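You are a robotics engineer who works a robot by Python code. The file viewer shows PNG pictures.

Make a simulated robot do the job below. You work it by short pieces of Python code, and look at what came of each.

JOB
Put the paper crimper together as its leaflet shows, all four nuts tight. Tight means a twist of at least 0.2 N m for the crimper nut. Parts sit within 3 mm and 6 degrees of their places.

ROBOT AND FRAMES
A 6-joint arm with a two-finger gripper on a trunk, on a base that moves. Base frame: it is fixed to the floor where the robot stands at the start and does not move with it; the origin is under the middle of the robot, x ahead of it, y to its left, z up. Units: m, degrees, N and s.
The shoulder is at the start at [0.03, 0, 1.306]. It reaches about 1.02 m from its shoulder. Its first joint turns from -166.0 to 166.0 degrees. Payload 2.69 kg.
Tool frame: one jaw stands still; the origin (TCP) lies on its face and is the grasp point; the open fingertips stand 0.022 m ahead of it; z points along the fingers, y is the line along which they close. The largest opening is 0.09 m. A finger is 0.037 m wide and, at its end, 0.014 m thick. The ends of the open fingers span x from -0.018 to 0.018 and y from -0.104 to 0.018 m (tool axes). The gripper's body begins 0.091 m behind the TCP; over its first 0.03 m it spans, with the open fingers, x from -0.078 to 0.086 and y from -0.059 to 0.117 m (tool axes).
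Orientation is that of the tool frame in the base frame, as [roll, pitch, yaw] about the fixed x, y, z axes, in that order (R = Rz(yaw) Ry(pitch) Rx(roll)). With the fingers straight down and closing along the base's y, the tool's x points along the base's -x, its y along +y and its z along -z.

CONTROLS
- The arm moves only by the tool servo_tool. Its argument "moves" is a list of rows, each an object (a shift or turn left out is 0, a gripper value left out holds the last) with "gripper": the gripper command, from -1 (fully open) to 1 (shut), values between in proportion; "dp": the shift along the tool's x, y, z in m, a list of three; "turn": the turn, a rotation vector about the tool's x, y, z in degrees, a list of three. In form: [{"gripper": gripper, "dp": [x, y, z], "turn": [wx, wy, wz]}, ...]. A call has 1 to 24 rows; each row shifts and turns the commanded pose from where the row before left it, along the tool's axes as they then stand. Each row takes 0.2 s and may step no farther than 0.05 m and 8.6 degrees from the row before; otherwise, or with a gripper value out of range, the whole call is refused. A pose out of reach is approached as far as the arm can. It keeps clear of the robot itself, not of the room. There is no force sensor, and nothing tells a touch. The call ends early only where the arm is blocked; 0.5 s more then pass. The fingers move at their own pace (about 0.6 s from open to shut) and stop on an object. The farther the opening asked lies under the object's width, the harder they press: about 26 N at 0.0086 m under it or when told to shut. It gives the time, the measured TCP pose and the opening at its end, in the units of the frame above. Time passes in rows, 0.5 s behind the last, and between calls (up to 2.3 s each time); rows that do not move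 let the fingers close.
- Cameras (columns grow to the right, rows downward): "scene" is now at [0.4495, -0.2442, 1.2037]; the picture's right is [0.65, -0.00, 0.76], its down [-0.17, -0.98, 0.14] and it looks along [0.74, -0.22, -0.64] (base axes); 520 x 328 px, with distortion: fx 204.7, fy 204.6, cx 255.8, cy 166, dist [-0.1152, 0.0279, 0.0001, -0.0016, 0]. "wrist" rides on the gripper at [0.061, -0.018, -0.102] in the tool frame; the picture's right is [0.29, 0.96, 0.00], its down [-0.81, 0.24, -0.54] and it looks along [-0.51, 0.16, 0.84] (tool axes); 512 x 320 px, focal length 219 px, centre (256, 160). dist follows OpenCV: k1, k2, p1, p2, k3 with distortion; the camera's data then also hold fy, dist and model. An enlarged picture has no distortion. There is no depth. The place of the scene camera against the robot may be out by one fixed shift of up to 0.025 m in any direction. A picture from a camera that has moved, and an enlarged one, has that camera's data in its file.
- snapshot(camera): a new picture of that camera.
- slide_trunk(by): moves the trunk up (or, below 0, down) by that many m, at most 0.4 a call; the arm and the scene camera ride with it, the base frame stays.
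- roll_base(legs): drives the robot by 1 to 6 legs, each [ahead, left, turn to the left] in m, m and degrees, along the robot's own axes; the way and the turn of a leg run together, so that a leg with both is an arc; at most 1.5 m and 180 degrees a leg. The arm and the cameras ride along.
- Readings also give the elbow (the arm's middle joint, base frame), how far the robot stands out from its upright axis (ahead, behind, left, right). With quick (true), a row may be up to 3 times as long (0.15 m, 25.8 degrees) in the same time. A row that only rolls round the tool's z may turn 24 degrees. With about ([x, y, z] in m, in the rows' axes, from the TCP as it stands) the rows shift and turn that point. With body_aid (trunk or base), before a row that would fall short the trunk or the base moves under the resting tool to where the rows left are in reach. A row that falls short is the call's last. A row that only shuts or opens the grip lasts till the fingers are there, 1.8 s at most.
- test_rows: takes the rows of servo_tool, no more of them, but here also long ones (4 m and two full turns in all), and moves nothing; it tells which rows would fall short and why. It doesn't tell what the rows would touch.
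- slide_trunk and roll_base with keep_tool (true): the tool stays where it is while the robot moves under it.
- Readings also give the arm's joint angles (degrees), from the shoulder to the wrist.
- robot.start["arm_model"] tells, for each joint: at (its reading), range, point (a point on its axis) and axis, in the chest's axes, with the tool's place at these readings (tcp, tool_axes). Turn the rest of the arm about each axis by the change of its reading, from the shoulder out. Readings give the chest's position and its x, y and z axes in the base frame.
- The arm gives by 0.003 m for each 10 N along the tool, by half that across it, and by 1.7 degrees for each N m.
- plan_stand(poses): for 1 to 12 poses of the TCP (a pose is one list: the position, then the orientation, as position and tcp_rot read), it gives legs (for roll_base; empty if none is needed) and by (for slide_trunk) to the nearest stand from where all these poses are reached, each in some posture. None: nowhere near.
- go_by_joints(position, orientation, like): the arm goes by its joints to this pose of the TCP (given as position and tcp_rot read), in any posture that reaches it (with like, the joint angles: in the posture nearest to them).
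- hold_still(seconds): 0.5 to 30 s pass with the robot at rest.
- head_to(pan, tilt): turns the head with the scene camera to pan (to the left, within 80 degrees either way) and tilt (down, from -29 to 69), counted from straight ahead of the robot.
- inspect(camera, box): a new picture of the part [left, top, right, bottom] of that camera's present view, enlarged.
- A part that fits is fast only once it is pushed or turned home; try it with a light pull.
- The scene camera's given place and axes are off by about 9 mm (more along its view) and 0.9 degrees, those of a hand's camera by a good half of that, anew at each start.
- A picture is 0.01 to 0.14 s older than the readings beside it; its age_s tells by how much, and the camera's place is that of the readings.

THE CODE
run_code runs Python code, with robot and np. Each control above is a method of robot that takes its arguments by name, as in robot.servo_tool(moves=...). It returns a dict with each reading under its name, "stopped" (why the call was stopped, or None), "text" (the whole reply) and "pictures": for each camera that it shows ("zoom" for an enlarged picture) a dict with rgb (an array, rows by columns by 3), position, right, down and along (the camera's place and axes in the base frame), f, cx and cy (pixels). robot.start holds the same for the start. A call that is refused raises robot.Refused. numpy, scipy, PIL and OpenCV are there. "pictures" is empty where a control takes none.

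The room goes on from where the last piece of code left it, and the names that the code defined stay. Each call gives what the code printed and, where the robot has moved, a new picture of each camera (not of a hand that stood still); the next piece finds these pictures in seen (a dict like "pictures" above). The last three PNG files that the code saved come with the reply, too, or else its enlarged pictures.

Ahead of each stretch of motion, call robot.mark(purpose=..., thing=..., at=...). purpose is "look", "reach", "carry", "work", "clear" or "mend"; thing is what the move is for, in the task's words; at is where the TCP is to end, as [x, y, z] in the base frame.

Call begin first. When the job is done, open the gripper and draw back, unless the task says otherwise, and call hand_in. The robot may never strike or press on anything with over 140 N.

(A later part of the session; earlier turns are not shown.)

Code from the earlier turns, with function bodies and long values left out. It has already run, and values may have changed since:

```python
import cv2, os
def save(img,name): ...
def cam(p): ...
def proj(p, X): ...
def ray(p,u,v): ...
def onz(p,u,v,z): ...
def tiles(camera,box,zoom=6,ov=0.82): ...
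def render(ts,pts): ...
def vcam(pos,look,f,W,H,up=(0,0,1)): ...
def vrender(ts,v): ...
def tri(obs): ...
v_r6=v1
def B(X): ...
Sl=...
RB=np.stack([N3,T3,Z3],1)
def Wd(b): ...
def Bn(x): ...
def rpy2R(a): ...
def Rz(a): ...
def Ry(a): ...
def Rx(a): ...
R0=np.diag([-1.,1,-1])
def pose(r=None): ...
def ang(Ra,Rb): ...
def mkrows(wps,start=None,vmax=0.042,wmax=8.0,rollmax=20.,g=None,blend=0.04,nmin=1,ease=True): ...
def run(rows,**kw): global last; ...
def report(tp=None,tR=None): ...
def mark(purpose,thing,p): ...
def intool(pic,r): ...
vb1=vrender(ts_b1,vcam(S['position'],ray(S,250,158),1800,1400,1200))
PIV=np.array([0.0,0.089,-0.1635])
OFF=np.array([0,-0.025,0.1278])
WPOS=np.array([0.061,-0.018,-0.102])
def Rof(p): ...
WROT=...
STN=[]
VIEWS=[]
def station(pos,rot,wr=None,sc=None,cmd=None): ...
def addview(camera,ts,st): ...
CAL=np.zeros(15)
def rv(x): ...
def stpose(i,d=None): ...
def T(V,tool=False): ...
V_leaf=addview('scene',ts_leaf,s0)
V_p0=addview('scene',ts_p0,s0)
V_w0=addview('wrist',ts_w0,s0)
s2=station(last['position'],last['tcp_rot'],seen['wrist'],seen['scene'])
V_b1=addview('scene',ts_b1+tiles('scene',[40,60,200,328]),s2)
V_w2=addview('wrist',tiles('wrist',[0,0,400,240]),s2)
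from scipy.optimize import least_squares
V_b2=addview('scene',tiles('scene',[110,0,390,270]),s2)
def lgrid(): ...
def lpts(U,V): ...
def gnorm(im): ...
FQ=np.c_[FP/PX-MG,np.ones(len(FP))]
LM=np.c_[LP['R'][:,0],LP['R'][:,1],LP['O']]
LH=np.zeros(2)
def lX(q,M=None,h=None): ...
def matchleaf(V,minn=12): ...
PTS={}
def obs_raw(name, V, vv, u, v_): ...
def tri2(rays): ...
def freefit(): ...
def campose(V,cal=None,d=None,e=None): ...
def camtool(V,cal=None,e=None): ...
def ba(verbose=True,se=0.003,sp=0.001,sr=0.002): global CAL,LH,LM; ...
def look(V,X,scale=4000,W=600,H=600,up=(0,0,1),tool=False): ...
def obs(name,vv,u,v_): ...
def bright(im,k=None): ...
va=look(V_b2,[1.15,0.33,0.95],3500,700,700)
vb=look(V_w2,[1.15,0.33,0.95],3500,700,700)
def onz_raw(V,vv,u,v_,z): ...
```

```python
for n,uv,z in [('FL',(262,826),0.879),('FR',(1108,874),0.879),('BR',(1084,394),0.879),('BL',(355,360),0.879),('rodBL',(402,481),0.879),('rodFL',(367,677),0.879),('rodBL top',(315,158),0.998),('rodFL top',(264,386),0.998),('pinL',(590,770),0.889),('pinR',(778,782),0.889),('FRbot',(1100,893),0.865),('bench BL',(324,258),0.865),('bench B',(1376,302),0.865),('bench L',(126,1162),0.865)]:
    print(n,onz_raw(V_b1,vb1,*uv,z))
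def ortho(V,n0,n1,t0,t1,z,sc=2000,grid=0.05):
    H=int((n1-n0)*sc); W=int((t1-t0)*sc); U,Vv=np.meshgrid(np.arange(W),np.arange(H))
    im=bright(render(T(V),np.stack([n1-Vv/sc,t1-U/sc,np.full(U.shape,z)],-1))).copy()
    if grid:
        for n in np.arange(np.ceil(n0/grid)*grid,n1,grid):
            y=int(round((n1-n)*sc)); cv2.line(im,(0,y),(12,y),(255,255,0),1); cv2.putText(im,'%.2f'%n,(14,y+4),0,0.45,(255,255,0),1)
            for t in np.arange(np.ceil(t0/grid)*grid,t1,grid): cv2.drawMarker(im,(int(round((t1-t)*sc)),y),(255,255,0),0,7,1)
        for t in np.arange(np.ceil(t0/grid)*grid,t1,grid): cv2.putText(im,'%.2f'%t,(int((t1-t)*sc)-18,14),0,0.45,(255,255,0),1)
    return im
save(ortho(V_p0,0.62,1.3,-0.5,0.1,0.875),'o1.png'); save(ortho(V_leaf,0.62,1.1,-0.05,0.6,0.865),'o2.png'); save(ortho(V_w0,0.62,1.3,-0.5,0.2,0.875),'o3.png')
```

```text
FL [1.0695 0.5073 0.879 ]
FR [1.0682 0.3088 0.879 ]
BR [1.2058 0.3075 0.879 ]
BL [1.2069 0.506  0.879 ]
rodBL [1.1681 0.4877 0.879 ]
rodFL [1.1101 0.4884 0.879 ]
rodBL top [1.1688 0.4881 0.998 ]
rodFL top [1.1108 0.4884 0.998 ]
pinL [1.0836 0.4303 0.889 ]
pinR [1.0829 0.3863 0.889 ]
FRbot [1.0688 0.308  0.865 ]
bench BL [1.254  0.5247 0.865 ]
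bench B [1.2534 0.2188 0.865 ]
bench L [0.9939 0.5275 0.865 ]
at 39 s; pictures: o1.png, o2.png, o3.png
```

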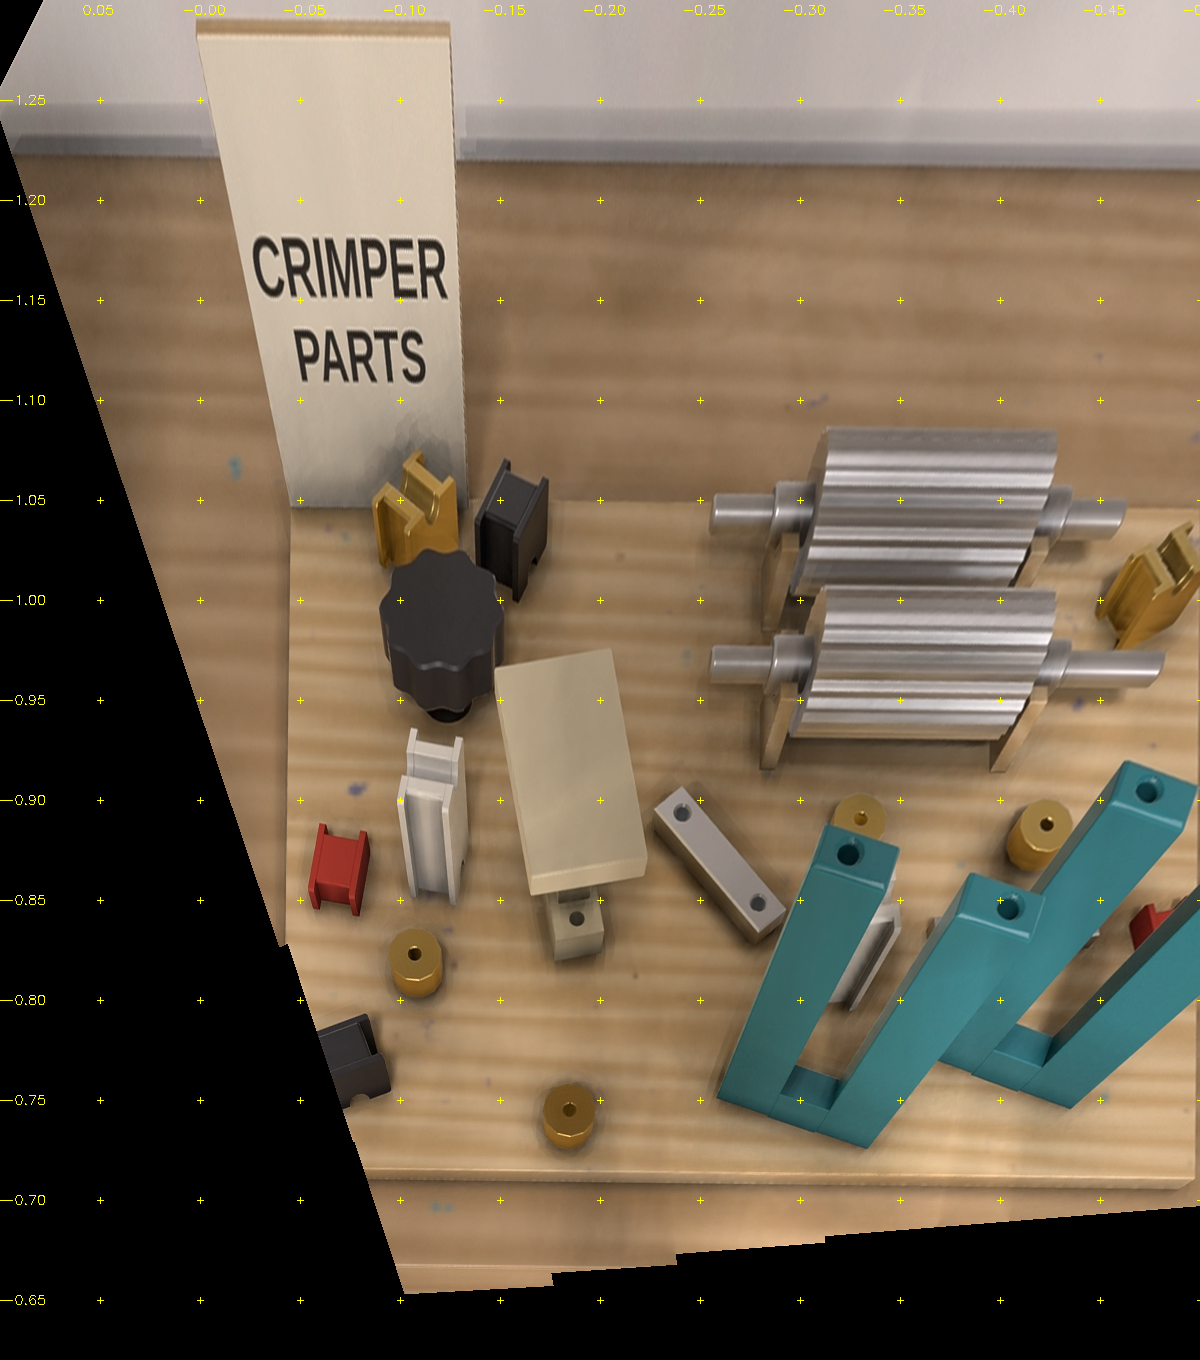

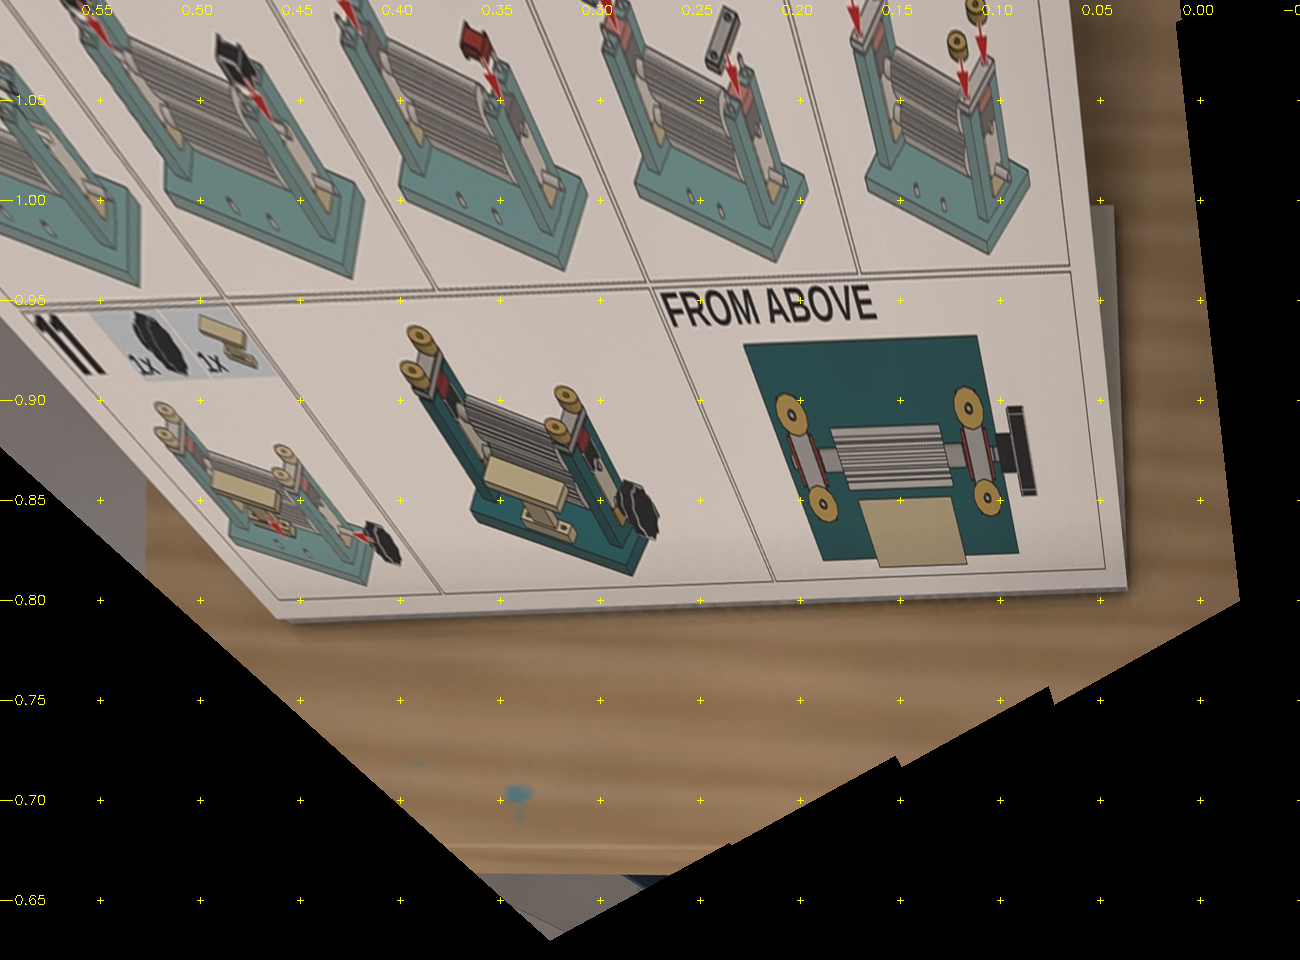

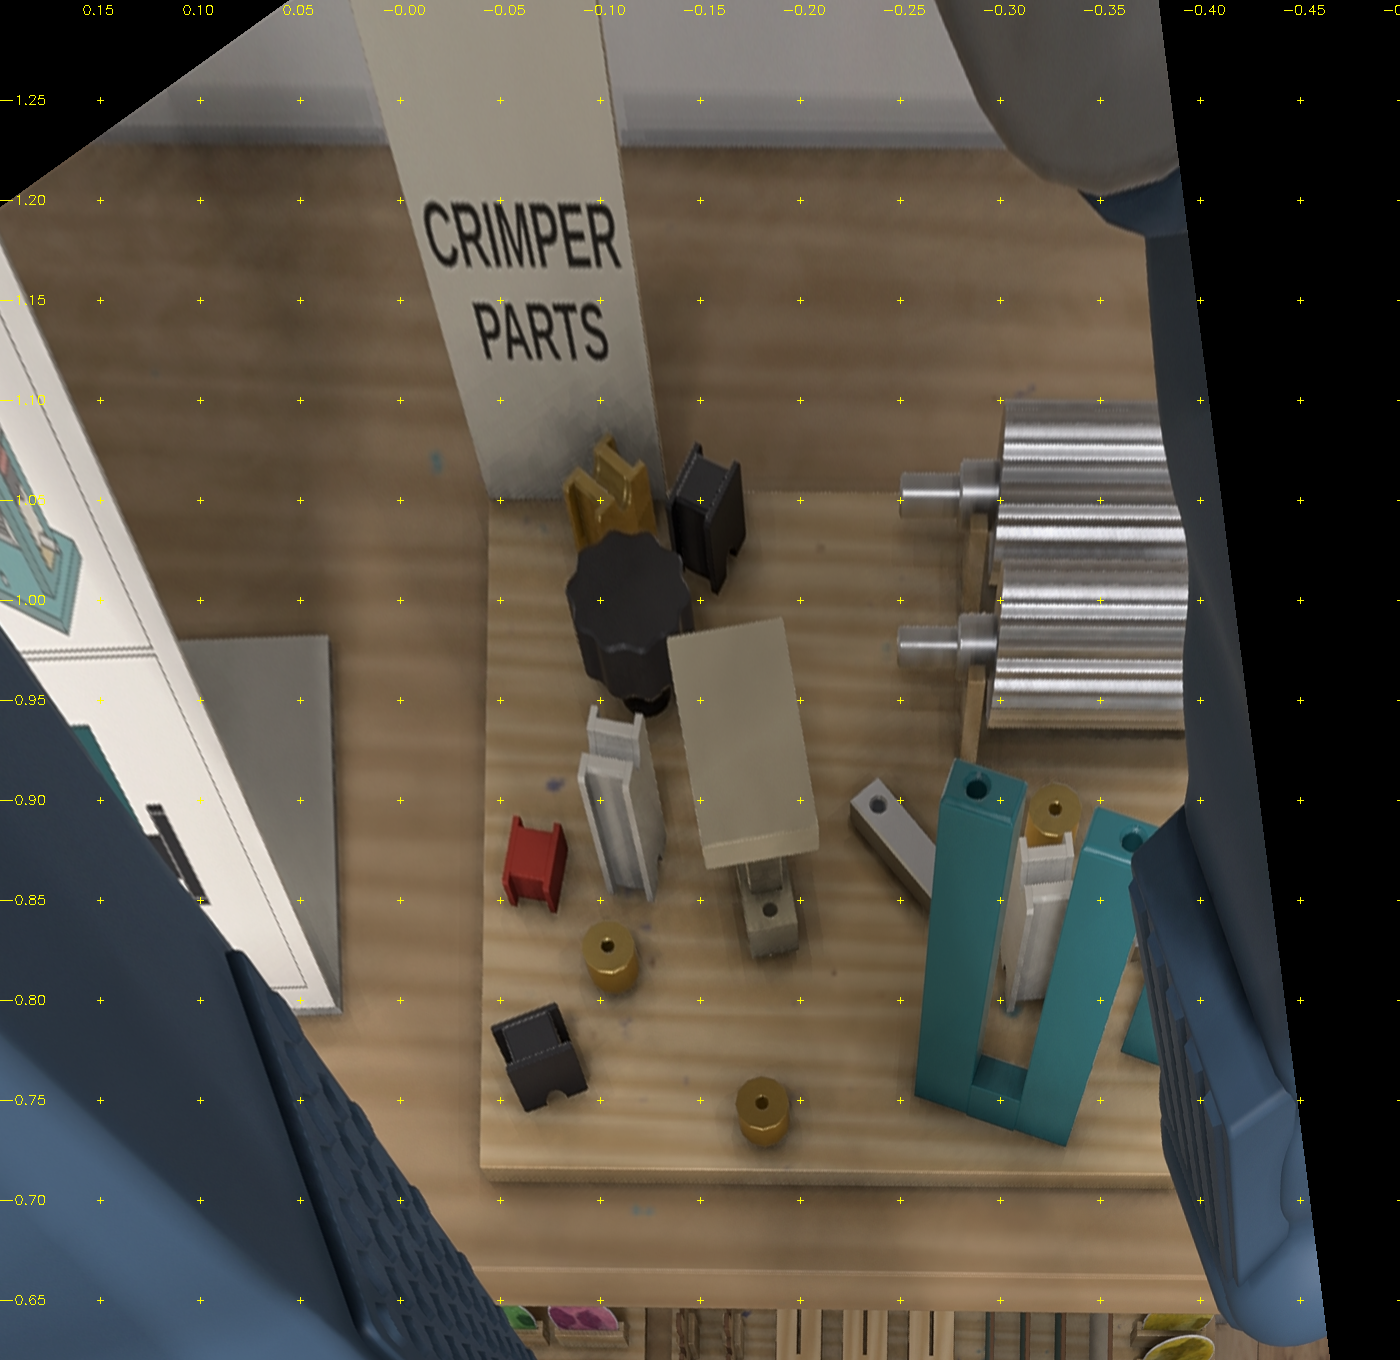

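```python
V_wf=addview('wrist',tiles('wrist',[0,40,400,320],zoom=3),s2)
last=robot.head_to(pan=25,tilt=58)
V_sf=addview('scene',tiles('scene',[150,60,520,328],zoom=3),s2)
print(camtool(V_sf))
a=look(V_wf,[0,-0.04,-0.01],6000,1100,1000,up=(0,0,-1),tool=True)
b=look(V_sf,[0,-0.085,-0.01],6000,700,1000,up=(0,0,-1),tool=True)
save(np.hstack([bright(a['rgb']),bright(b['rgb'])]),'fing.png')
```

```text
(array([ 0.043 , -0.0104, -0.0778]), array([[-0.932 , -0.2894,  0.218 ],
       [-0.0207, -0.5583, -0.8294],
       [ 0.3618, -0.7775,  0.5144]]))
at 41 s; pictures: scene, wrist, fing.png
```

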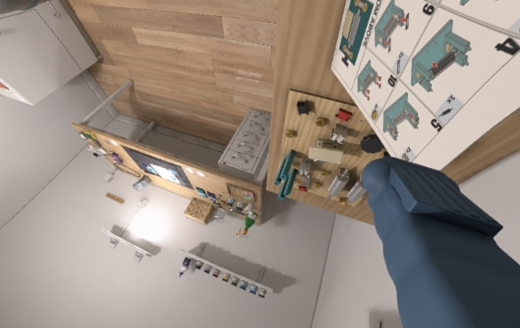

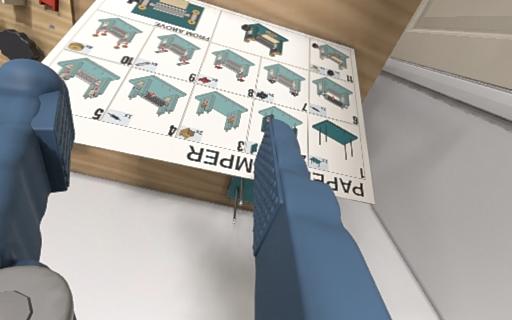

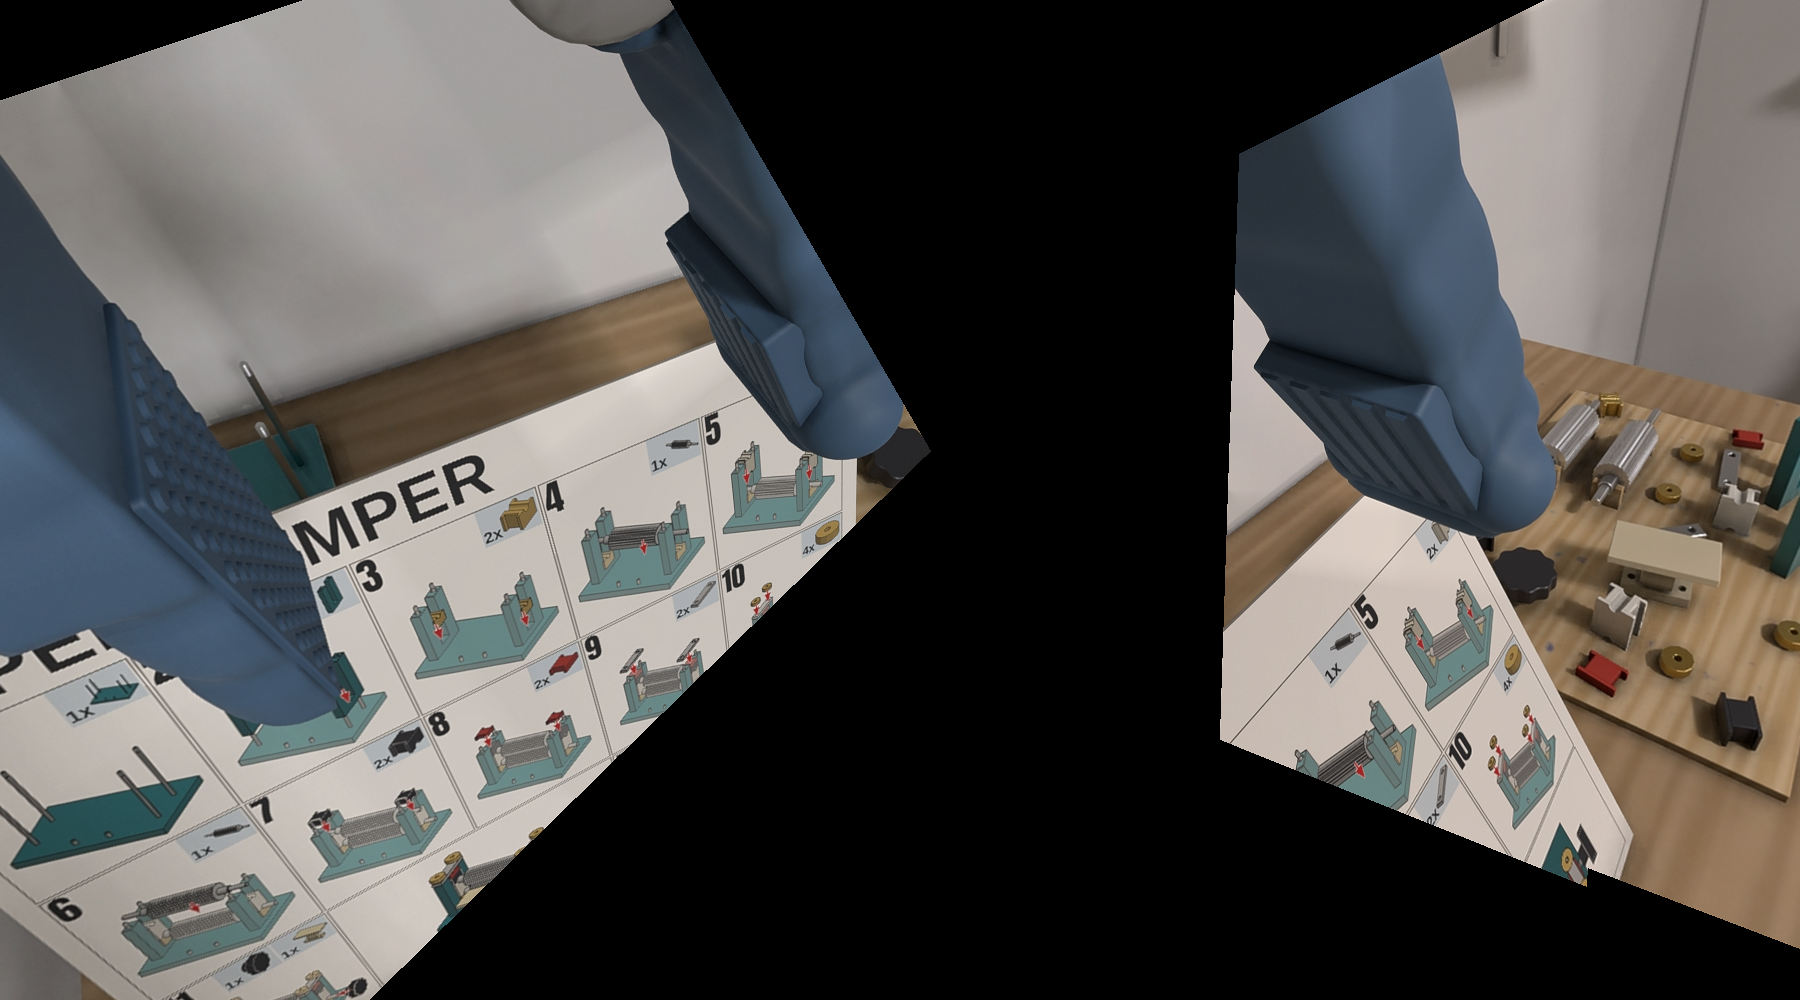

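```python
print(matchleaf(V_sf),matchleaf(V_wf))
fa,fb=a,b
FOB={}
for n,pa,pb in [('pf',(667,238),(157,370)),('pn',(768,343),(318,421)),('dn',(800,425),(366,511)),('pn back',(793,322),(338,387))]:
    FOB[n]=[(V_wf,fa['Rc'].T@ray(fa,*pa)),(V_sf,fb['Rc'].T@ray(fb,*pb))]
ba(False); print(np.round(CAL*1000,1),V_sf['e'])
for n,ob in FOB.items():
    rs=[(camtool(V)[0],camtool(V)[1]@d) for V,d in ob]; X=tri2(rs); print(n,X,[round(np.linalg.norm(np.cross(X-c,d))*1000,2) for c,d in rs])
def onplane(vv,u,v_,k,val):
    c,R=camtool(vv['V']); d=R@(vv['Rc'].T@ray(vv,u,v_)); return c+d*(val-c[k])/d[k]
for n,uv in [('fix pf',(113,305)),('fix pn',(140,505)),('fix dn',(342,703))]: print(n,onplane(fa,*uv,1,0.0))
print(camtool(V_wf)[0])
Sl_V=dict(cam='scene',ts=[Sl],st=0,Rh=V_leaf['Rh'],e=V_leaf['e'])
for n,a_,b_ in [('handle end',(258,46),(462,831)),('handle plate',(283,35),(473,812))]:
    X,e=tri([(Sl,*a_),(v_r6,*b_)]); print(n,Bn(X),e)
print(Bn(onz(v_r6,515,1215,0)),Bn(onz(v_r6,588,1053,0)),Bn(onz(v_r6,440,1392,0)), Bn(onz(v_r6,668,1311,0)))
```

```text
60 248
[ -8.9   1.    0.2  -3.9   0.1   5.2   5.5  -1.2  -2.2  -4.9   3.    7.6  -1.7 -13.7  17.3] [-0.0004 -0.0003]
pf [-0.0191 -0.0693 -0.038 ] [np.float64(0.11), np.float64(0.11)]
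pn [ 0.0042 -0.073  -0.0351] [np.float64(0.14), np.float64(0.14)]
dn [ 0.0035 -0.0892 -0.0079] [np.float64(0.59), np.float64(0.59)]
pn back [ 0.0066 -0.0737 -0.0405] [np.float64(0.42), np.float64(0.42)]
fix pf [-0.0063  0.     -0.0609]
fix pn [ 0.0175  0.     -0.0616]
fix dn [ 0.0186  0.     -0.0094]
[ 0.0521 -0.017  -0.1018]
handle end [0.693  0.9093 0.9542] [5.8, 5.8]
handle plate [0.6803 0.8727 1.0388] [31.5, 31.5]
[0.7398 0.8533 0.    ] [1.2277 0.8341 0.    ] [0.4608 0.8563 0.    ] [0.6826 0.483  0.    ]
at 41 s; pictures: none, as the robot has not moved
```

```python
CMD=[STN[s2]['p0'].copy(),STN[s2]['R0'].copy()]
def go(wps,g=None,purpose=None,thing=None,test=True,**kw):
    rows,path=mkrows(wps,start=CMD,g=g,**kw)
    if test:
        for i in range(24,len(rows)+24,24):
            if i==24:
                tx=robot.test_rows(moves=rows[:24])['text']
                if 'every row is in reach' not in tx: print(tx); raise RuntimeError('not in reach')
    if purpose: mark(purpose,thing,wps[-1][0])
    r=run(rows)
    if r['stopped']: CMD[0],CMD[1]=pose()
    else: CMD[0],CMD[1]=np.array(wps[-1][0],float),wps[-1][1].copy()
    report(np.array(wps[-1][0],float),wps[-1][1]); return r
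def Y(a): return Rz(a)@R0
def grip(w): return float(np.clip(1-2*w/0.09,-1,1))
r=go([([0.80,0.42,1.225],Y(50)),([0.76,0.53,1.225],Y(90))],g=grip(0.08),purpose='reach',thing='crimper base',wmax=8.2)
print(r['text'])
S=r['pictures']['scene']; print(intool(S,r)[0]-PIV-intool(S,r)[1]@OFF, intool(r['pictures']['wrist'],r))
```

```text
p [0.7605 0.532  1.2256] open 0.0801 J [-21.0, 20.4, 0.0, 108.7, 0.1, 50.4, -67.4] err mm [0.5 2.  0.6] rot [ 0.2 -0.4 -0.1]
t: 43.6
position: [0.8953, 0.2445, 1.2256]
tcp_rot: [-179.6, 0.2, -109.8]
opening: 0.0801
joint angles: [-21.0, 20.4, 0.0, 108.7, 0.1, 50.4, -67.4]
elbow: [0.5745, 0.2276, 1.6725]
joints allow a turn about the tool's z of: [240.0, -100.0]
trunk travel left (down, up): [-0.374, 0.166]
robot x, y, heading: [0.3663, 0.2271, -17.9]
stands out: [0.594, 0.27, 0.27, 0.27]
chest position: [0.37, 0.228, 1.3043]
chest axes: [[0.9506, -0.3103, -0.0026], [0.3103, 0.9506, -0.0009], [0.0027, 0.0, 1.0]]
head pan, tilt: [21.6, 55.9]
Traceback (most recent call last):
  File "code36", line 19, in <module>
    S=r['pictures']['scene']; print(intool(S,r)[0]-PIV-intool(S,r)[1]@OFF, intool(r['pictures']['wrist'],r))
      ~~~~~~~~~~~~~^^^^^^^^^
KeyError: 'scene'
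at 44 s; pictures: scene, wrist
```

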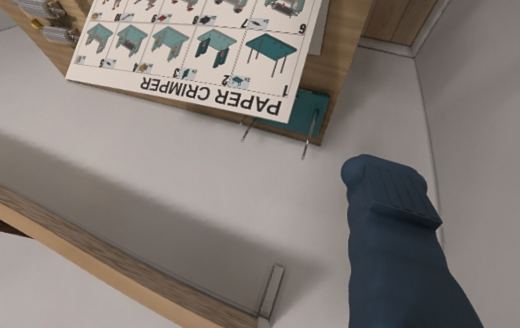

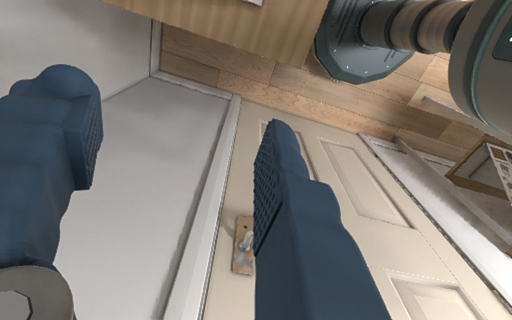

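```python
S=seen['scene']; print(intool(S,last)[0]-PIV-intool(S,last)[1]@OFF, intool(seen['wrist'],last))
def newst():
    w=robot.snapshot(camera='wrist')['pictures']['wrist']; s_=robot.snapshot(camera='scene')['pictures']['scene']
    i=station(last['position'],last['tcp_rot'],w,s_,cmd=(CMD[0].copy(),CMD[1].copy())); return i
s3=newst()
V_s3=addview('scene',tiles('scene',[60,0,350,170]),s3)
V_w3=addview('wrist',tiles('wrist',[100,0,330,290],zoom=3),s3)
print(matchleaf(V_s3))
last=robot.head_to(pan=0,tilt=10); print(last['head pan, tilt'])
V_s3b=addview('scene',tiles('scene',[0,130,300,328],zoom=5),s3)
print(matchleaf(V_s3b))
ba()
```

```text
[ 0.0001  0.0007 -0.0004] (array([ 0.0626, -0.0187, -0.1015]), array([[ 0.2891, -0.8071, -0.5148],
       [ 0.9573,  0.2429,  0.1567],
       [-0.0015, -0.5381,  0.8429]]))
207
[0.0, 10.0]
209
cost 121.97932918853944
CAL [-15.    1.7   0.2  -4.8   0.2   5.8  -0.2  -0.4  -2.1  -4.5   3.3   7.5  -2.2 -13.3  18.3]
sd  [1.  1.  4.7 1.2 1.  1.3 1.  1.  4.7 0.4 0.3 0.3 1.5 0.7 1.2]
[[-0.   0.4 -0.1 -1.8 -1.1 -4.3]
 [-0.3 -0.2 -0.  -0.6 -0.7  0.1]
 [ 0.5 -0.2 -0.1  1.6  0.5  2. ]
 [-0.1  0.1  0.2  0.3  1.2  1.7]]
[[-2.2, 3.7], [2.7, 4.1], [3.5, 0.8], [0.0, 0.0], [-1.0, -0.8], [-2.5, -3.3], [0.0, -0.0], [-1.0, -2.1], [0.0, 0.0], [-0.1, 0.9], [1.6, -0.6], [0.0, 0.0], [-2.6, -2.1]]
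('scene', 0, 350, 0.1)
('wrist', 0, 14, 0.14)
('scene', 1, 239, 0.16)
('scene', 2, 218, 0.21)
('wrist', 2, 309, 0.54)
('scene', 2, 210, 0.27)
('wrist', 2, 248, 0.56)
('scene', 2, 60, 0.17)
('scene', 3, 207, 0.15)
('scene', 3, 209, 0.15)
('nutA', array([ 0.742 , -0.1813,  0.8867]), array([0.5, 1.7, 2. ]))
('nutB', array([ 0.8169, -0.1072,  0.887 ]), array([0.1, 0.1, 0. ]))
('fr1', array([ 0.7601, -0.2683,  0.9789]), array([0.7, 0.4, 0.4]))
('corner', array([ 1.0537, -0.0442,  0.8742]), array([1.1, 0.6, 0.8]))
('strap', array([ 0.8904, -0.237 ,  0.8819]), array([0.2, 0.6, 0.8]))
('tablehole', array([ 0.834 , -0.1851,  0.8868]), array([0.1, 0.2, 0.1]))
('rodBR', array([1.1727, 0.328 , 0.9998]), array([0.2, 0.1, 0.1]))
('rodFR', array([1.1146, 0.3285, 1.0003]), array([0.3, 0.3, 0. ]))
('plateBR', array([1.211 , 0.308 , 0.8808]), array([0.3, 0.3, 0. ]))
('rodBRb', array([1.1718, 0.3278, 0.8812]), array([0.1, 0.1]))
('rodFRb', array([1.1124, 0.3289, 0.884 ]), array([0.2, 0.2]))
('speck2', array([1.2525, 0.3423, 0.8651]), array([0.2, 0.2]))
('pinR', array([1.0883, 0.3867, 0.8912]), array([0.2, 0.2]))
at 45 s; pictures: scene, wrist, 335_zoom.png, 336_zoom.png, 337_zoom.png
```

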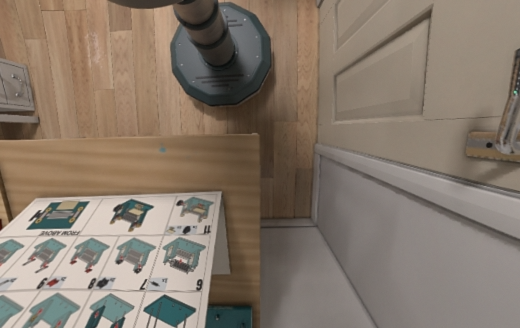

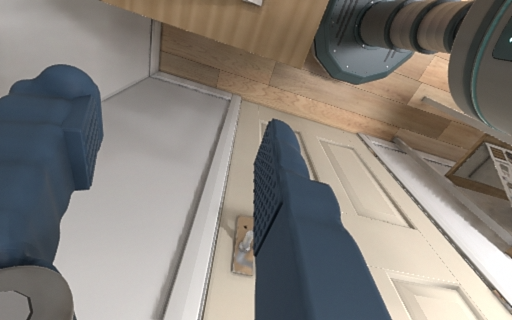

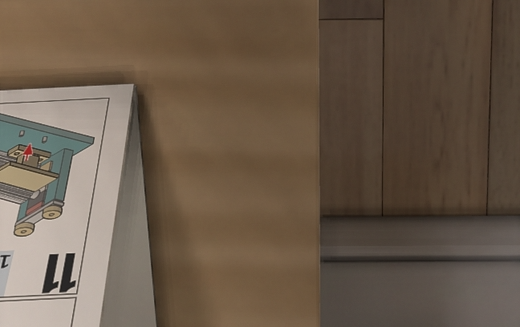

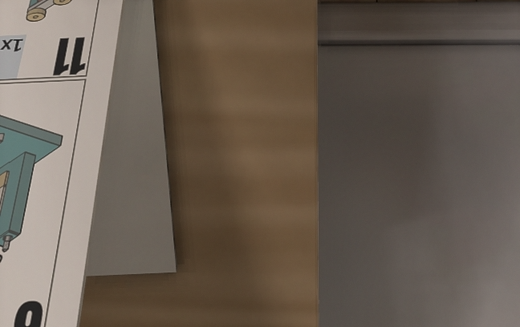

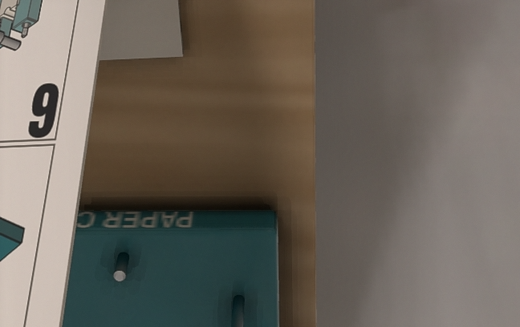

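```python
last=robot.head_to(pan=-18,tilt=32); print(last['head pan, tilt'])
V_s3c=addview('scene',tiles('scene',[0,0,390,328],zoom=3),s3); print(matchleaf(V_s3c))
a=look(V_b2,[0,0.01,0.01],12000,700,700,up=(0,0,-1),tool=True)
b=look(V_s3c,[0,0.01,0.01],12000,700,700,up=(0,0,-1),tool=True)
save(np.hstack([bright(a['rgb']),bright(b['rgb'])]),'fing2.png')
```

```text
[-18.0, 32.1]
70
at 46 s; pictures: scene, wrist, fing2.png
```

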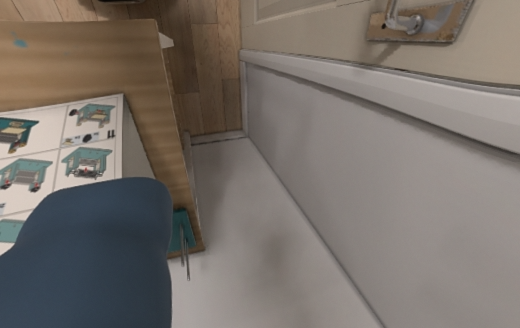

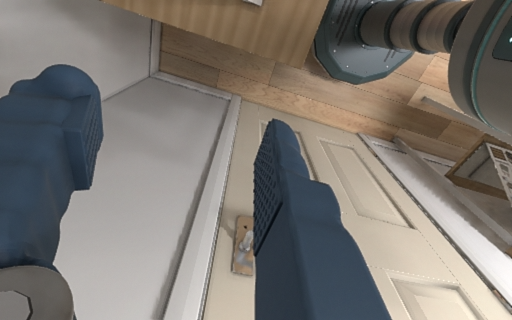

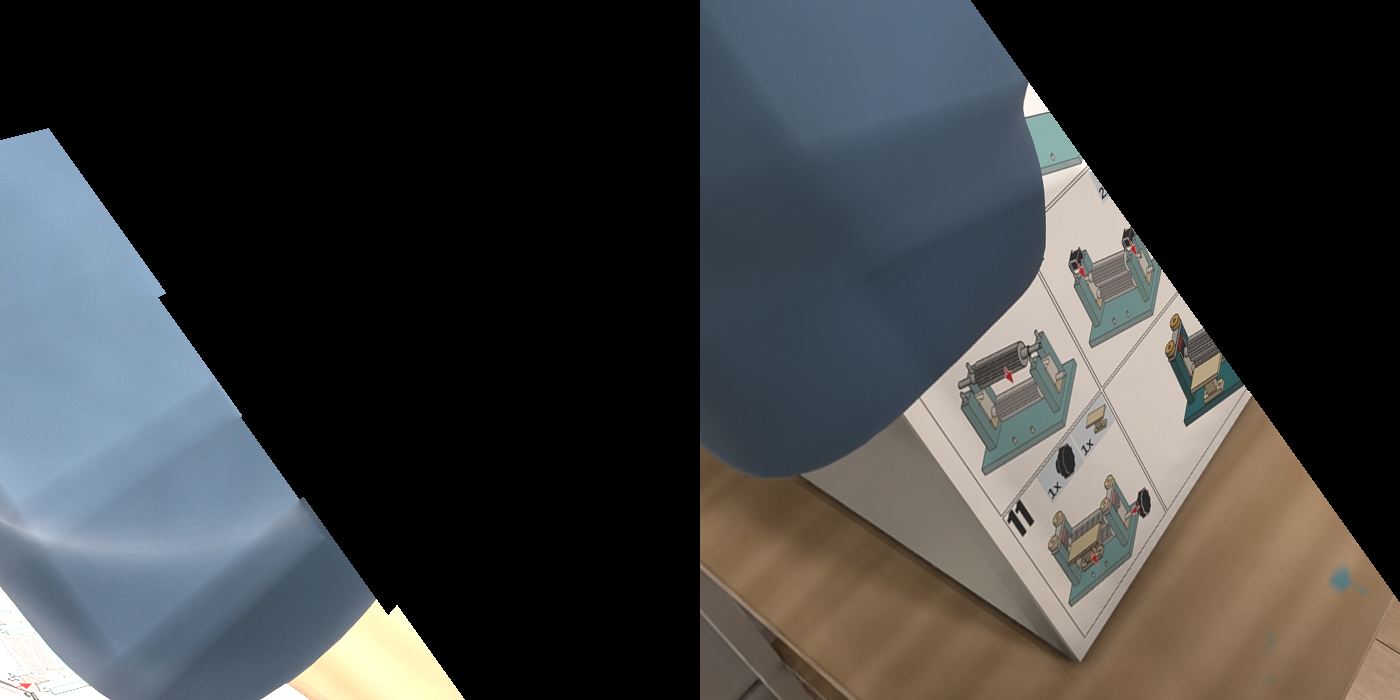

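```python
V_s3c['ts']+=tiles('scene',[360,0,480,60],zoom=5)
V_w3['ts']+=tiles('wrist',[40,50,120,200],zoom=4)
V_s3['ts']+=[dict(position=S['position'],right=S['right'],down=S['down'],along=S['along'],f=S['f']*2,cx=S['cx']*2,cy=S['cy']*2,rgb=cv2.remap(S['rgb'],*cv2.initUndistortRectifyMap(np.array([[S['f'],0,S['cx']-.5],[0,S['fy'],S['cy']-.5],[0,0,1]]),S['dist'],None,np.array([[2*S['f'],0,2*S['cx']-.5],[0,2*S['f'],2*S['cy']-.5],[0,0,1]]),(1040,656),cv2.CV_32FC1),cv2.INTER_CUBIC))]
a1=look(V_w3,[0.78,0.85,1.03],2500,500,500); b1=look(V_s3c,[0.78,0.85,1.03],2500,500,500)
a2=look(V_w3,[0.73,0.49,0.865],2500,500,500,up=(1,0,0)); b2=look(V_s3b,[0.73,0.49,0.865],2500,500,500,up=(1,0,0))
a3=look(V_w3,[0,-0.08,-0.02],7000,500,500,up=(0,0,-1),tool=True); b3=look(V_s3,[0,-0.08,-0.02],7000,500,500,up=(0,0,-1),tool=True)
save(np.vstack([np.hstack([bright(x['rgb']) for x in (a1,a2,a3)]),np.hstack([bright(x['rgb']) for x in (b1,b2,b3)])]),'pairs.png')
```

```text
at 46 s; pictures: pairs.png
```

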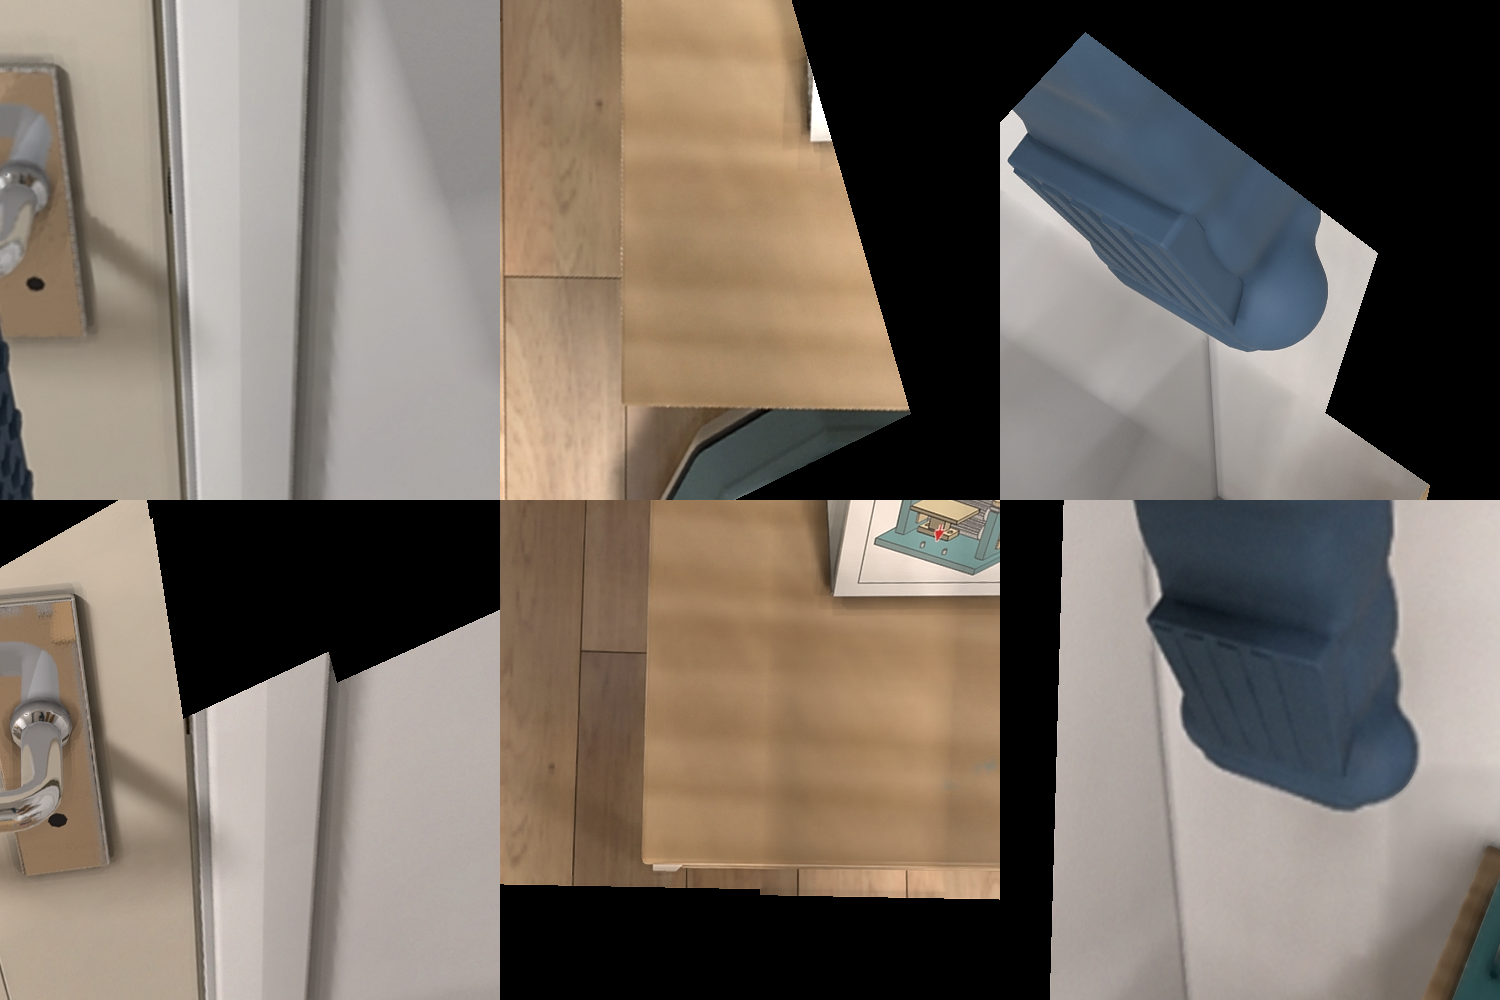

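```python
for n,A_,B_,pa,pb in [('key',a1,b1,(35,284),(58,320)),('dplate',a1,b1,(56,66),(75,96)),('benchFL',a2,b2,(122,405),(143,362)),('leafBL',a2,b2,(312,140),(335,95)),('knot',a2,b2,(99,104),(51,268)),('pad3pf',a3,b3,(10,162),(149,122)),('pad3pn',a3,b3,(166,246),(318,164)),('pad3dn',a3,b3,(234,322),(344,274))]:
    obs(n,A_,*pa); obs(n,B_,*pb)
for n,ob in FOB.items(): PTS['pad2'+n]=ob
STN[0]['hd']=19.6
for s_ in STN[1:]: s_['hd']=1.8
SHMODE='world'
def camtool(V,cal=None,e=None):
    c=CAL if cal is None else cal
    if V['cam']=='wrist': return WPOS+c[0:3], V['Rh']@rv(c[3:6])
    e=V.get('e',np.zeros(2)) if e is None else e
    Rh=rv([0,e[0],0])@V['Rh']@rv([e[1],0,0]); s_=STN[V['st']]
    sh=c[6:9] if SHMODE=='world' else Rz(s_.get('hd',1.8)-1.8)@c[6:9]
    return PIV+s_['R0'].T@sh+Rh@(OFF+c[9:12]), Rh@rv(c[12:15])
V_w2['leaf_keep']=V_w2['leaf']; V_wf['leaf']=None
for SHMODE in ['robot','world']:
    print(SHMODE); ba()
```

```text
robot
cost 92.38356177213363
CAL [ -1.3  -3.7  -0.4  -4.4   2.1   5.  -13.5  -5.3   2.7  -4.2   3.3   7.6  -1.4 -12.2  17.5]
sd  [0.5 0.5 4.7 1.  0.9 1.2 0.4 0.4 4.8 0.3 0.2 0.4 1.3 0.6 1.2]
[[-1.1  2.3 -0.2 -1.1 -0.9 -2.4]
 [ 0.2 -1.3 -0.3 -0.4  0.   0.5]
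 [ 0.8 -0.4 -0.1  1.3  0.2  2.8]
 [ 0.  -0.   0.5 -1.2  0.8  2.9]]
[[-0.2, 3.6], [3.9, 4.0], [5.1, 1.9], [-0.0, 0.0], [-0.1, -0.1], [-0.6, -2.7], [-0.0, -0.0], [0.4, -1.8], [0.0, 0.0], [0.5, 0.0], [-0.3, -0.5], [-0.0, -0.0], [-3.6, -1.5], [-2.1, -2.3]]
('scene', 0, 350, 0.12)
('wrist', 0, 14, 0.13)
('scene', 1, 239, 0.16)
('scene', 2, 218, 0.21)
('wrist', 2, 309, 0.16)
('scene', 2, 210, 0.28)
('scene', 2, 60, 0.17)
('scene', 3, 207, 0.17)
('scene', 3, 209, 0.13)
('scene', 3, 70, 0.15)
('nutA', array([ 0.7298, -0.1874,  0.8864]), array([0.4, 1.8, 1.9]))
('nutB', array([ 0.8047, -0.1129,  0.8866]), array([0.1, 0.1, 0.1]))
('fr1', array([ 0.7486, -0.2746,  0.9785]), array([0.6, 0.4, 0.5]))
('corner', array([ 1.0421, -0.0488,  0.8733]), array([1.1, 0.7, 0.8]))
('strap', array([ 0.879 , -0.2427,  0.8811]), array([0.2, 0.5, 0.6]))
('tablehole', array([ 0.8221, -0.1909,  0.8862]), array([0.1, 0.2, 0.2]))
('rodBR', array([1.1599, 0.3236, 0.9996]), array([0.3, 0.2, 0.1]))
('rodFR', array([1.1017, 0.324 , 1.0001]), array([0.4, 0.3, 0.1]))
('plateBR', array([1.1982, 0.3038, 0.8804]), array([0.4, 0.3, 0. ]))
('rodBRb', array([1.1589, 0.3235, 0.8808]), array([0.1, 0.1]))
('rodFRb', array([1.0993, 0.3245, 0.8838]), array([0.2, 0.2]))
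('speck2', array([1.2396, 0.3382, 0.8649]), array([0.2, 0.2]))
('pinR', array([1.0751, 0.3823, 0.891 ]), array([0.2, 0.2]))
('key', array([0.6839, 0.8889, 0.9666]), array([0.2, 0.2]))
('dplate', array([0.7052, 0.8938, 1.0808]), array([0.1, 0.1]))
('benchFL', array([0.6712, 0.527 , 0.8637]), array([0.5, 0.7]))
('leafBL', array([0.7792, 0.451 , 0.8716]), array([0.1, 0.1]))
('knot', array([ 0.815 ,  0.6563, -0.013 ]), array([0.2, 0.2]))
('pad3pf', array([0.8284, 0.5441, 1.2619]), array([0.9, 0.9]))
('pad3pn', array([0.8284, 0.5177, 1.2623]), array([1.3, 1.3]))
('pad3dn', array([0.8406, 0.5173, 1.2361]), array([0.4, 0.4]))
('pad2pf', array([0.8611, 0.2081, 1.2643]), array([2.1, 2.4]))
('pad2pn', array([0.8377, 0.2042, 1.2613]), array([0.5, 0.6]))
('pad2dn', array([0.8384, 0.1877, 1.2338]), array([5.2, 5.9]))
('pad2pn back', array([0.8352, 0.2035, 1.2668]), array([3.5, 4. ]))
world
cost 76.89884058699933
CAL [ -1.5  -3.8   0.2  -4.2   3.6   3.3 -13.5  -5.4   2.   -4.1   3.5   7.5  -2.5 -11.2  15.8]
sd  [0.4 0.5 4.7 1.  0.9 1.1 0.4 0.4 4.7 0.3 0.2 0.3 1.2 0.6 1.1]
[[ 0.   0.4 -0.1  0.5 -0.2 -0.3]
 [-0.2 -0.4 -0.1  0.4  0.1 -0. ]
 [ 0.3 -0.2 -0.1 -0.  -0.4  0.2]
 [-0.1  0.1  0.3 -1.6  0.7  0.6]]
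[[0.8, -0.4], [2.3, 0.6], [1.8, 0.0], [0.0, -0.0], [0.5, 0.1], [0.7, 0.1], [-0.0, -0.0], [0.6, 0.3], [0.0, 0.0], [-0.1, 0.6], [-0.7, -0.3], [-0.0, 0.0], [-2.5, -0.5], [-1.9, -0.7]]
('scene', 0, 350, 0.07)
('wrist', 0, 14, 0.13)
('scene', 1, 239, 0.16)
('scene', 2, 218, 0.21)
('wrist', 2, 309, 0.16)
('scene', 2, 210, 0.27)
('scene', 2, 60, 0.18)
('scene', 3, 207, 0.16)
('scene', 3, 209, 0.12)
('scene', 3, 70, 0.15)
('nutA', array([ 0.7317, -0.1869,  0.884 ]), array([0.3, 0.9, 0.8]))
('nutB', array([ 0.8079, -0.1116,  0.8834]), array([0.4, 0.4, 0.7]))
('fr1', array([ 0.7499, -0.2746,  0.9773]), array([0.3, 0.4, 0.2]))
('corner', array([ 1.0489, -0.0463,  0.8695]), array([1.1, 0.5, 0.8]))
('strap', array([ 0.8817, -0.2424,  0.8793]), array([0.3, 0.4, 0.1]))
('tablehole', array([ 0.8249, -0.1904,  0.8838]), array([0.2, 0.1, 0.1]))
('rodBR', array([1.1594, 0.3236, 0.9992]), array([0.3, 0.2, 0.1]))
('rodFR', array([1.1012, 0.3239, 0.9996]), array([0.4, 0.3, 0.1]))
('plateBR', array([1.1979, 0.3036, 0.88  ]), array([0.3, 0.3, 0. ]))
('rodBRb', array([1.1585, 0.3233, 0.8803]), array([0.1, 0.1]))
('rodFRb', array([1.099 , 0.3243, 0.8833]), array([0.2, 0.2]))
('speck2', array([1.2393, 0.338 , 0.8643]), array([0.2, 0.2]))
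('pinR', array([1.0748, 0.3821, 0.8905]), array([0.2, 0.2]))
('key', array([0.6839, 0.8885, 0.9658]), array([0.2, 0.2]))
('dplate', array([0.7051, 0.8937, 1.0797]), array([0.1, 0.1]))
('benchFL', array([0.6711, 0.5269, 0.8632]), array([0.5, 0.7]))
('leafBL', array([0.7789, 0.451 , 0.8712]), array([0.1, 0.1]))
('knot', array([ 0.8146,  0.655 , -0.0095]), array([0.2, 0.2]))
('pad3pf', array([0.8283, 0.5445, 1.261 ]), array([0.7, 0.8]))
('pad3pn', array([0.8282, 0.5179, 1.2614]), array([1.3, 1.3]))
('pad3dn', array([0.8405, 0.5175, 1.2352]), array([0.5, 0.5]))
('pad2pf', array([0.8607, 0.2084, 1.2637]), array([2.1, 2.4]))
('pad2pn', array([0.8373, 0.2045, 1.2607]), array([0.4, 0.5]))
('pad2dn', array([0.838 , 0.188 , 1.2332]), array([5.2, 5.9]))
('pad2pn back', array([0.8348, 0.2038, 1.2662]), array([3.4, 3.9]))
at 46 s; pictures: none, as the robot has not moved
```

```python
for n in ['pad2pf','pad2dn','pad2pn back']: PTS.pop(n)
ba(False,se=0.0012,sr=0.001); print(np.round(CAL*1000,1))
for n,uv,z in [('rodBL',(402,481),0.880),('rodFL',(367,677),0.880),('rodBL top',(315,158),0.999),('rodFL top',(264,386),0.999)]:
    print(n,onz_raw(V_b1,vb1,*uv,z))
last=robot.head_to(pan=18,tilt=8)
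def resync():
    w=robot.snapshot(camera='wrist')['pictures']['wrist']; s_=robot.snapshot(camera='scene')['pictures']['scene']
    R=Rof(w)@WROT.T
    p=np.mean([np.array(last['position']),w['position']-R@WPOS,s_['position']-R@PIV-Rof(s_)@OFF],0)
    return Bn(p),RB.T@R
mark('reach','crimper base',[0.86,0.61,1.04])
last=robot.roll_base(legs=[[0.10,0.075,0]]); print(last['stopped'],Bn([*last['robot x, y, heading'][:2],0]),last['robot x, y, heading']); report()
last=robot.slide_trunk(by=-0.19); print(last['text']); report()
CMD[0],CMD[1]=resync(); print(CMD)
```

```text
[ -1.5  -3.5   0.1  -4.5   3.5   3.5 -13.5  -5.2   2.1  -4.1   3.5   7.4  -2.5 -11.3  16. ]
rodBL [1.1605 0.4839 0.88  ]
rodFL [1.1024 0.4845 0.88  ]
rodBL top [1.1611 0.4839 0.999 ]
rodFL top [1.1029 0.4842 0.999 ]
None [0.3693 0.4192 0.    ] [0.489, 0.2702, -18.1]
p [0.8579 0.6096 1.2262] open 0.0801 J [-21.0, 20.4, 0.0, 108.7, 0.0, 50.4, -67.4]
t: 52.5
position: [1.0138, 0.2849, 1.0355]
tcp_rot: [-179.6, 0.2, -109.8]
opening: 0.0801
joint angles: [-21.0, 20.5, 0.0, 108.8, 0.0, 50.1, -67.4]
elbow: [0.69, 0.2659, 1.4817]
trunk travel left (down, up): [-0.184, 0.356]
robot x, y, heading: [0.4889, 0.2702, -18.1]
stands out: [0.594, 0.27, 0.27, 0.27]
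chest position: [0.4902, 0.2691, 1.1163]
chest axes: [[0.9506, -0.3104, -0.0026], [0.3104, 0.9506, -0.0009], [0.0027, 0.0, 1.0]]
head pan, tilt: [17.9, 8.0]
p [0.8584 0.61   1.0355] open 0.0801 J [-21.0, 20.5, 0.0, 108.8, 0.0, 50.1, -67.4]
[array([0.858 , 0.6096, 1.0356]), array([[-0.0002, -1.    ,  0.0062],
       [-1.    ,  0.0002,  0.0017],
       [-0.0017, -0.0062, -1.    ]])]
at 53 s; pictures: scene, wrist
```

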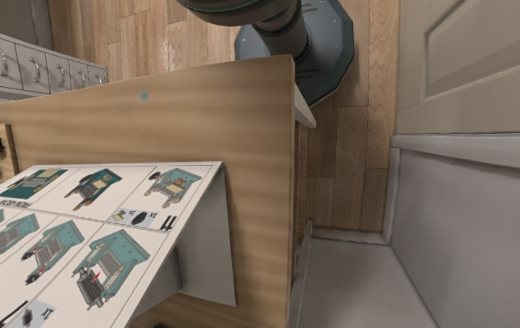

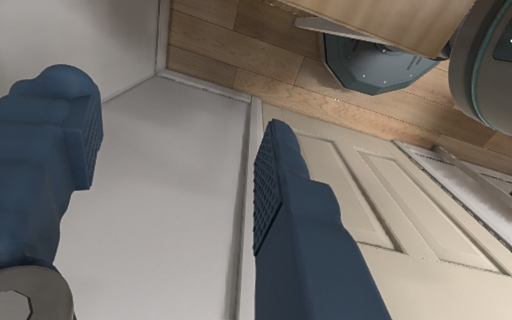

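```python
last=robot.head_to(pan=55,tilt=8)
r=go([([0.95,0.615,1.0],Y(35)),([1.045,0.60,0.955],Y(-20))],g=grip(0.03),purpose='reach',thing='crimper base',wmax=8.2)
print(r['text'])
s4=newst(); print(STN[s4]['ps'])
V_w4=addview('wrist',tiles('wrist',[60,40,400,320],zoom=3),s4)
a=look(V_w4,[0,-0.015,-0.01],7000,900,900,up=(0,0,-1),tool=True)
save(bright(a['rgb']),'fing3.png')
```

```text
p [1.044  0.5998 0.9554] open 0.0300 J [-14.0, 48.0, 0.0, 73.7, 0.0, 58.0, 35.7] err mm [-1.  -0.2  0.4] rot [0.13 0.06 0.1 ]
t: 58.0
position: [1.1851, 0.2128, 0.9554]
tcp_rot: [179.9, -0.1, 140.4]
opening: 0.03
joint angles: [-14.0, 48.0, 0.0, 73.7, 0.0, 58.0, 35.7]
elbow: [0.8399, 0.2376, 1.3618]
joints allow a turn about the tool's z of: [130.0, -200.0]
trunk travel left (down, up): [-0.184, 0.356]
robot x, y, heading: [0.4889, 0.2702, -18.1]
stands out: [0.736, 0.27, 0.315, 0.27]
chest position: [0.4912, 0.2689, 1.1162]
chest axes: [[0.9506, -0.3104, -0.0038], [0.3104, 0.9506, -0.0009], [0.0039, -0.0004, 1.0]]
head pan, tilt: [54.9, 8.0]
[array([1.044 , 0.5998, 0.9554]), array([1.045 , 0.5981, 0.9548]), array([1.0446, 0.6002, 0.9548])]
at 58 s; pictures: scene, wrist, fing3.png
```

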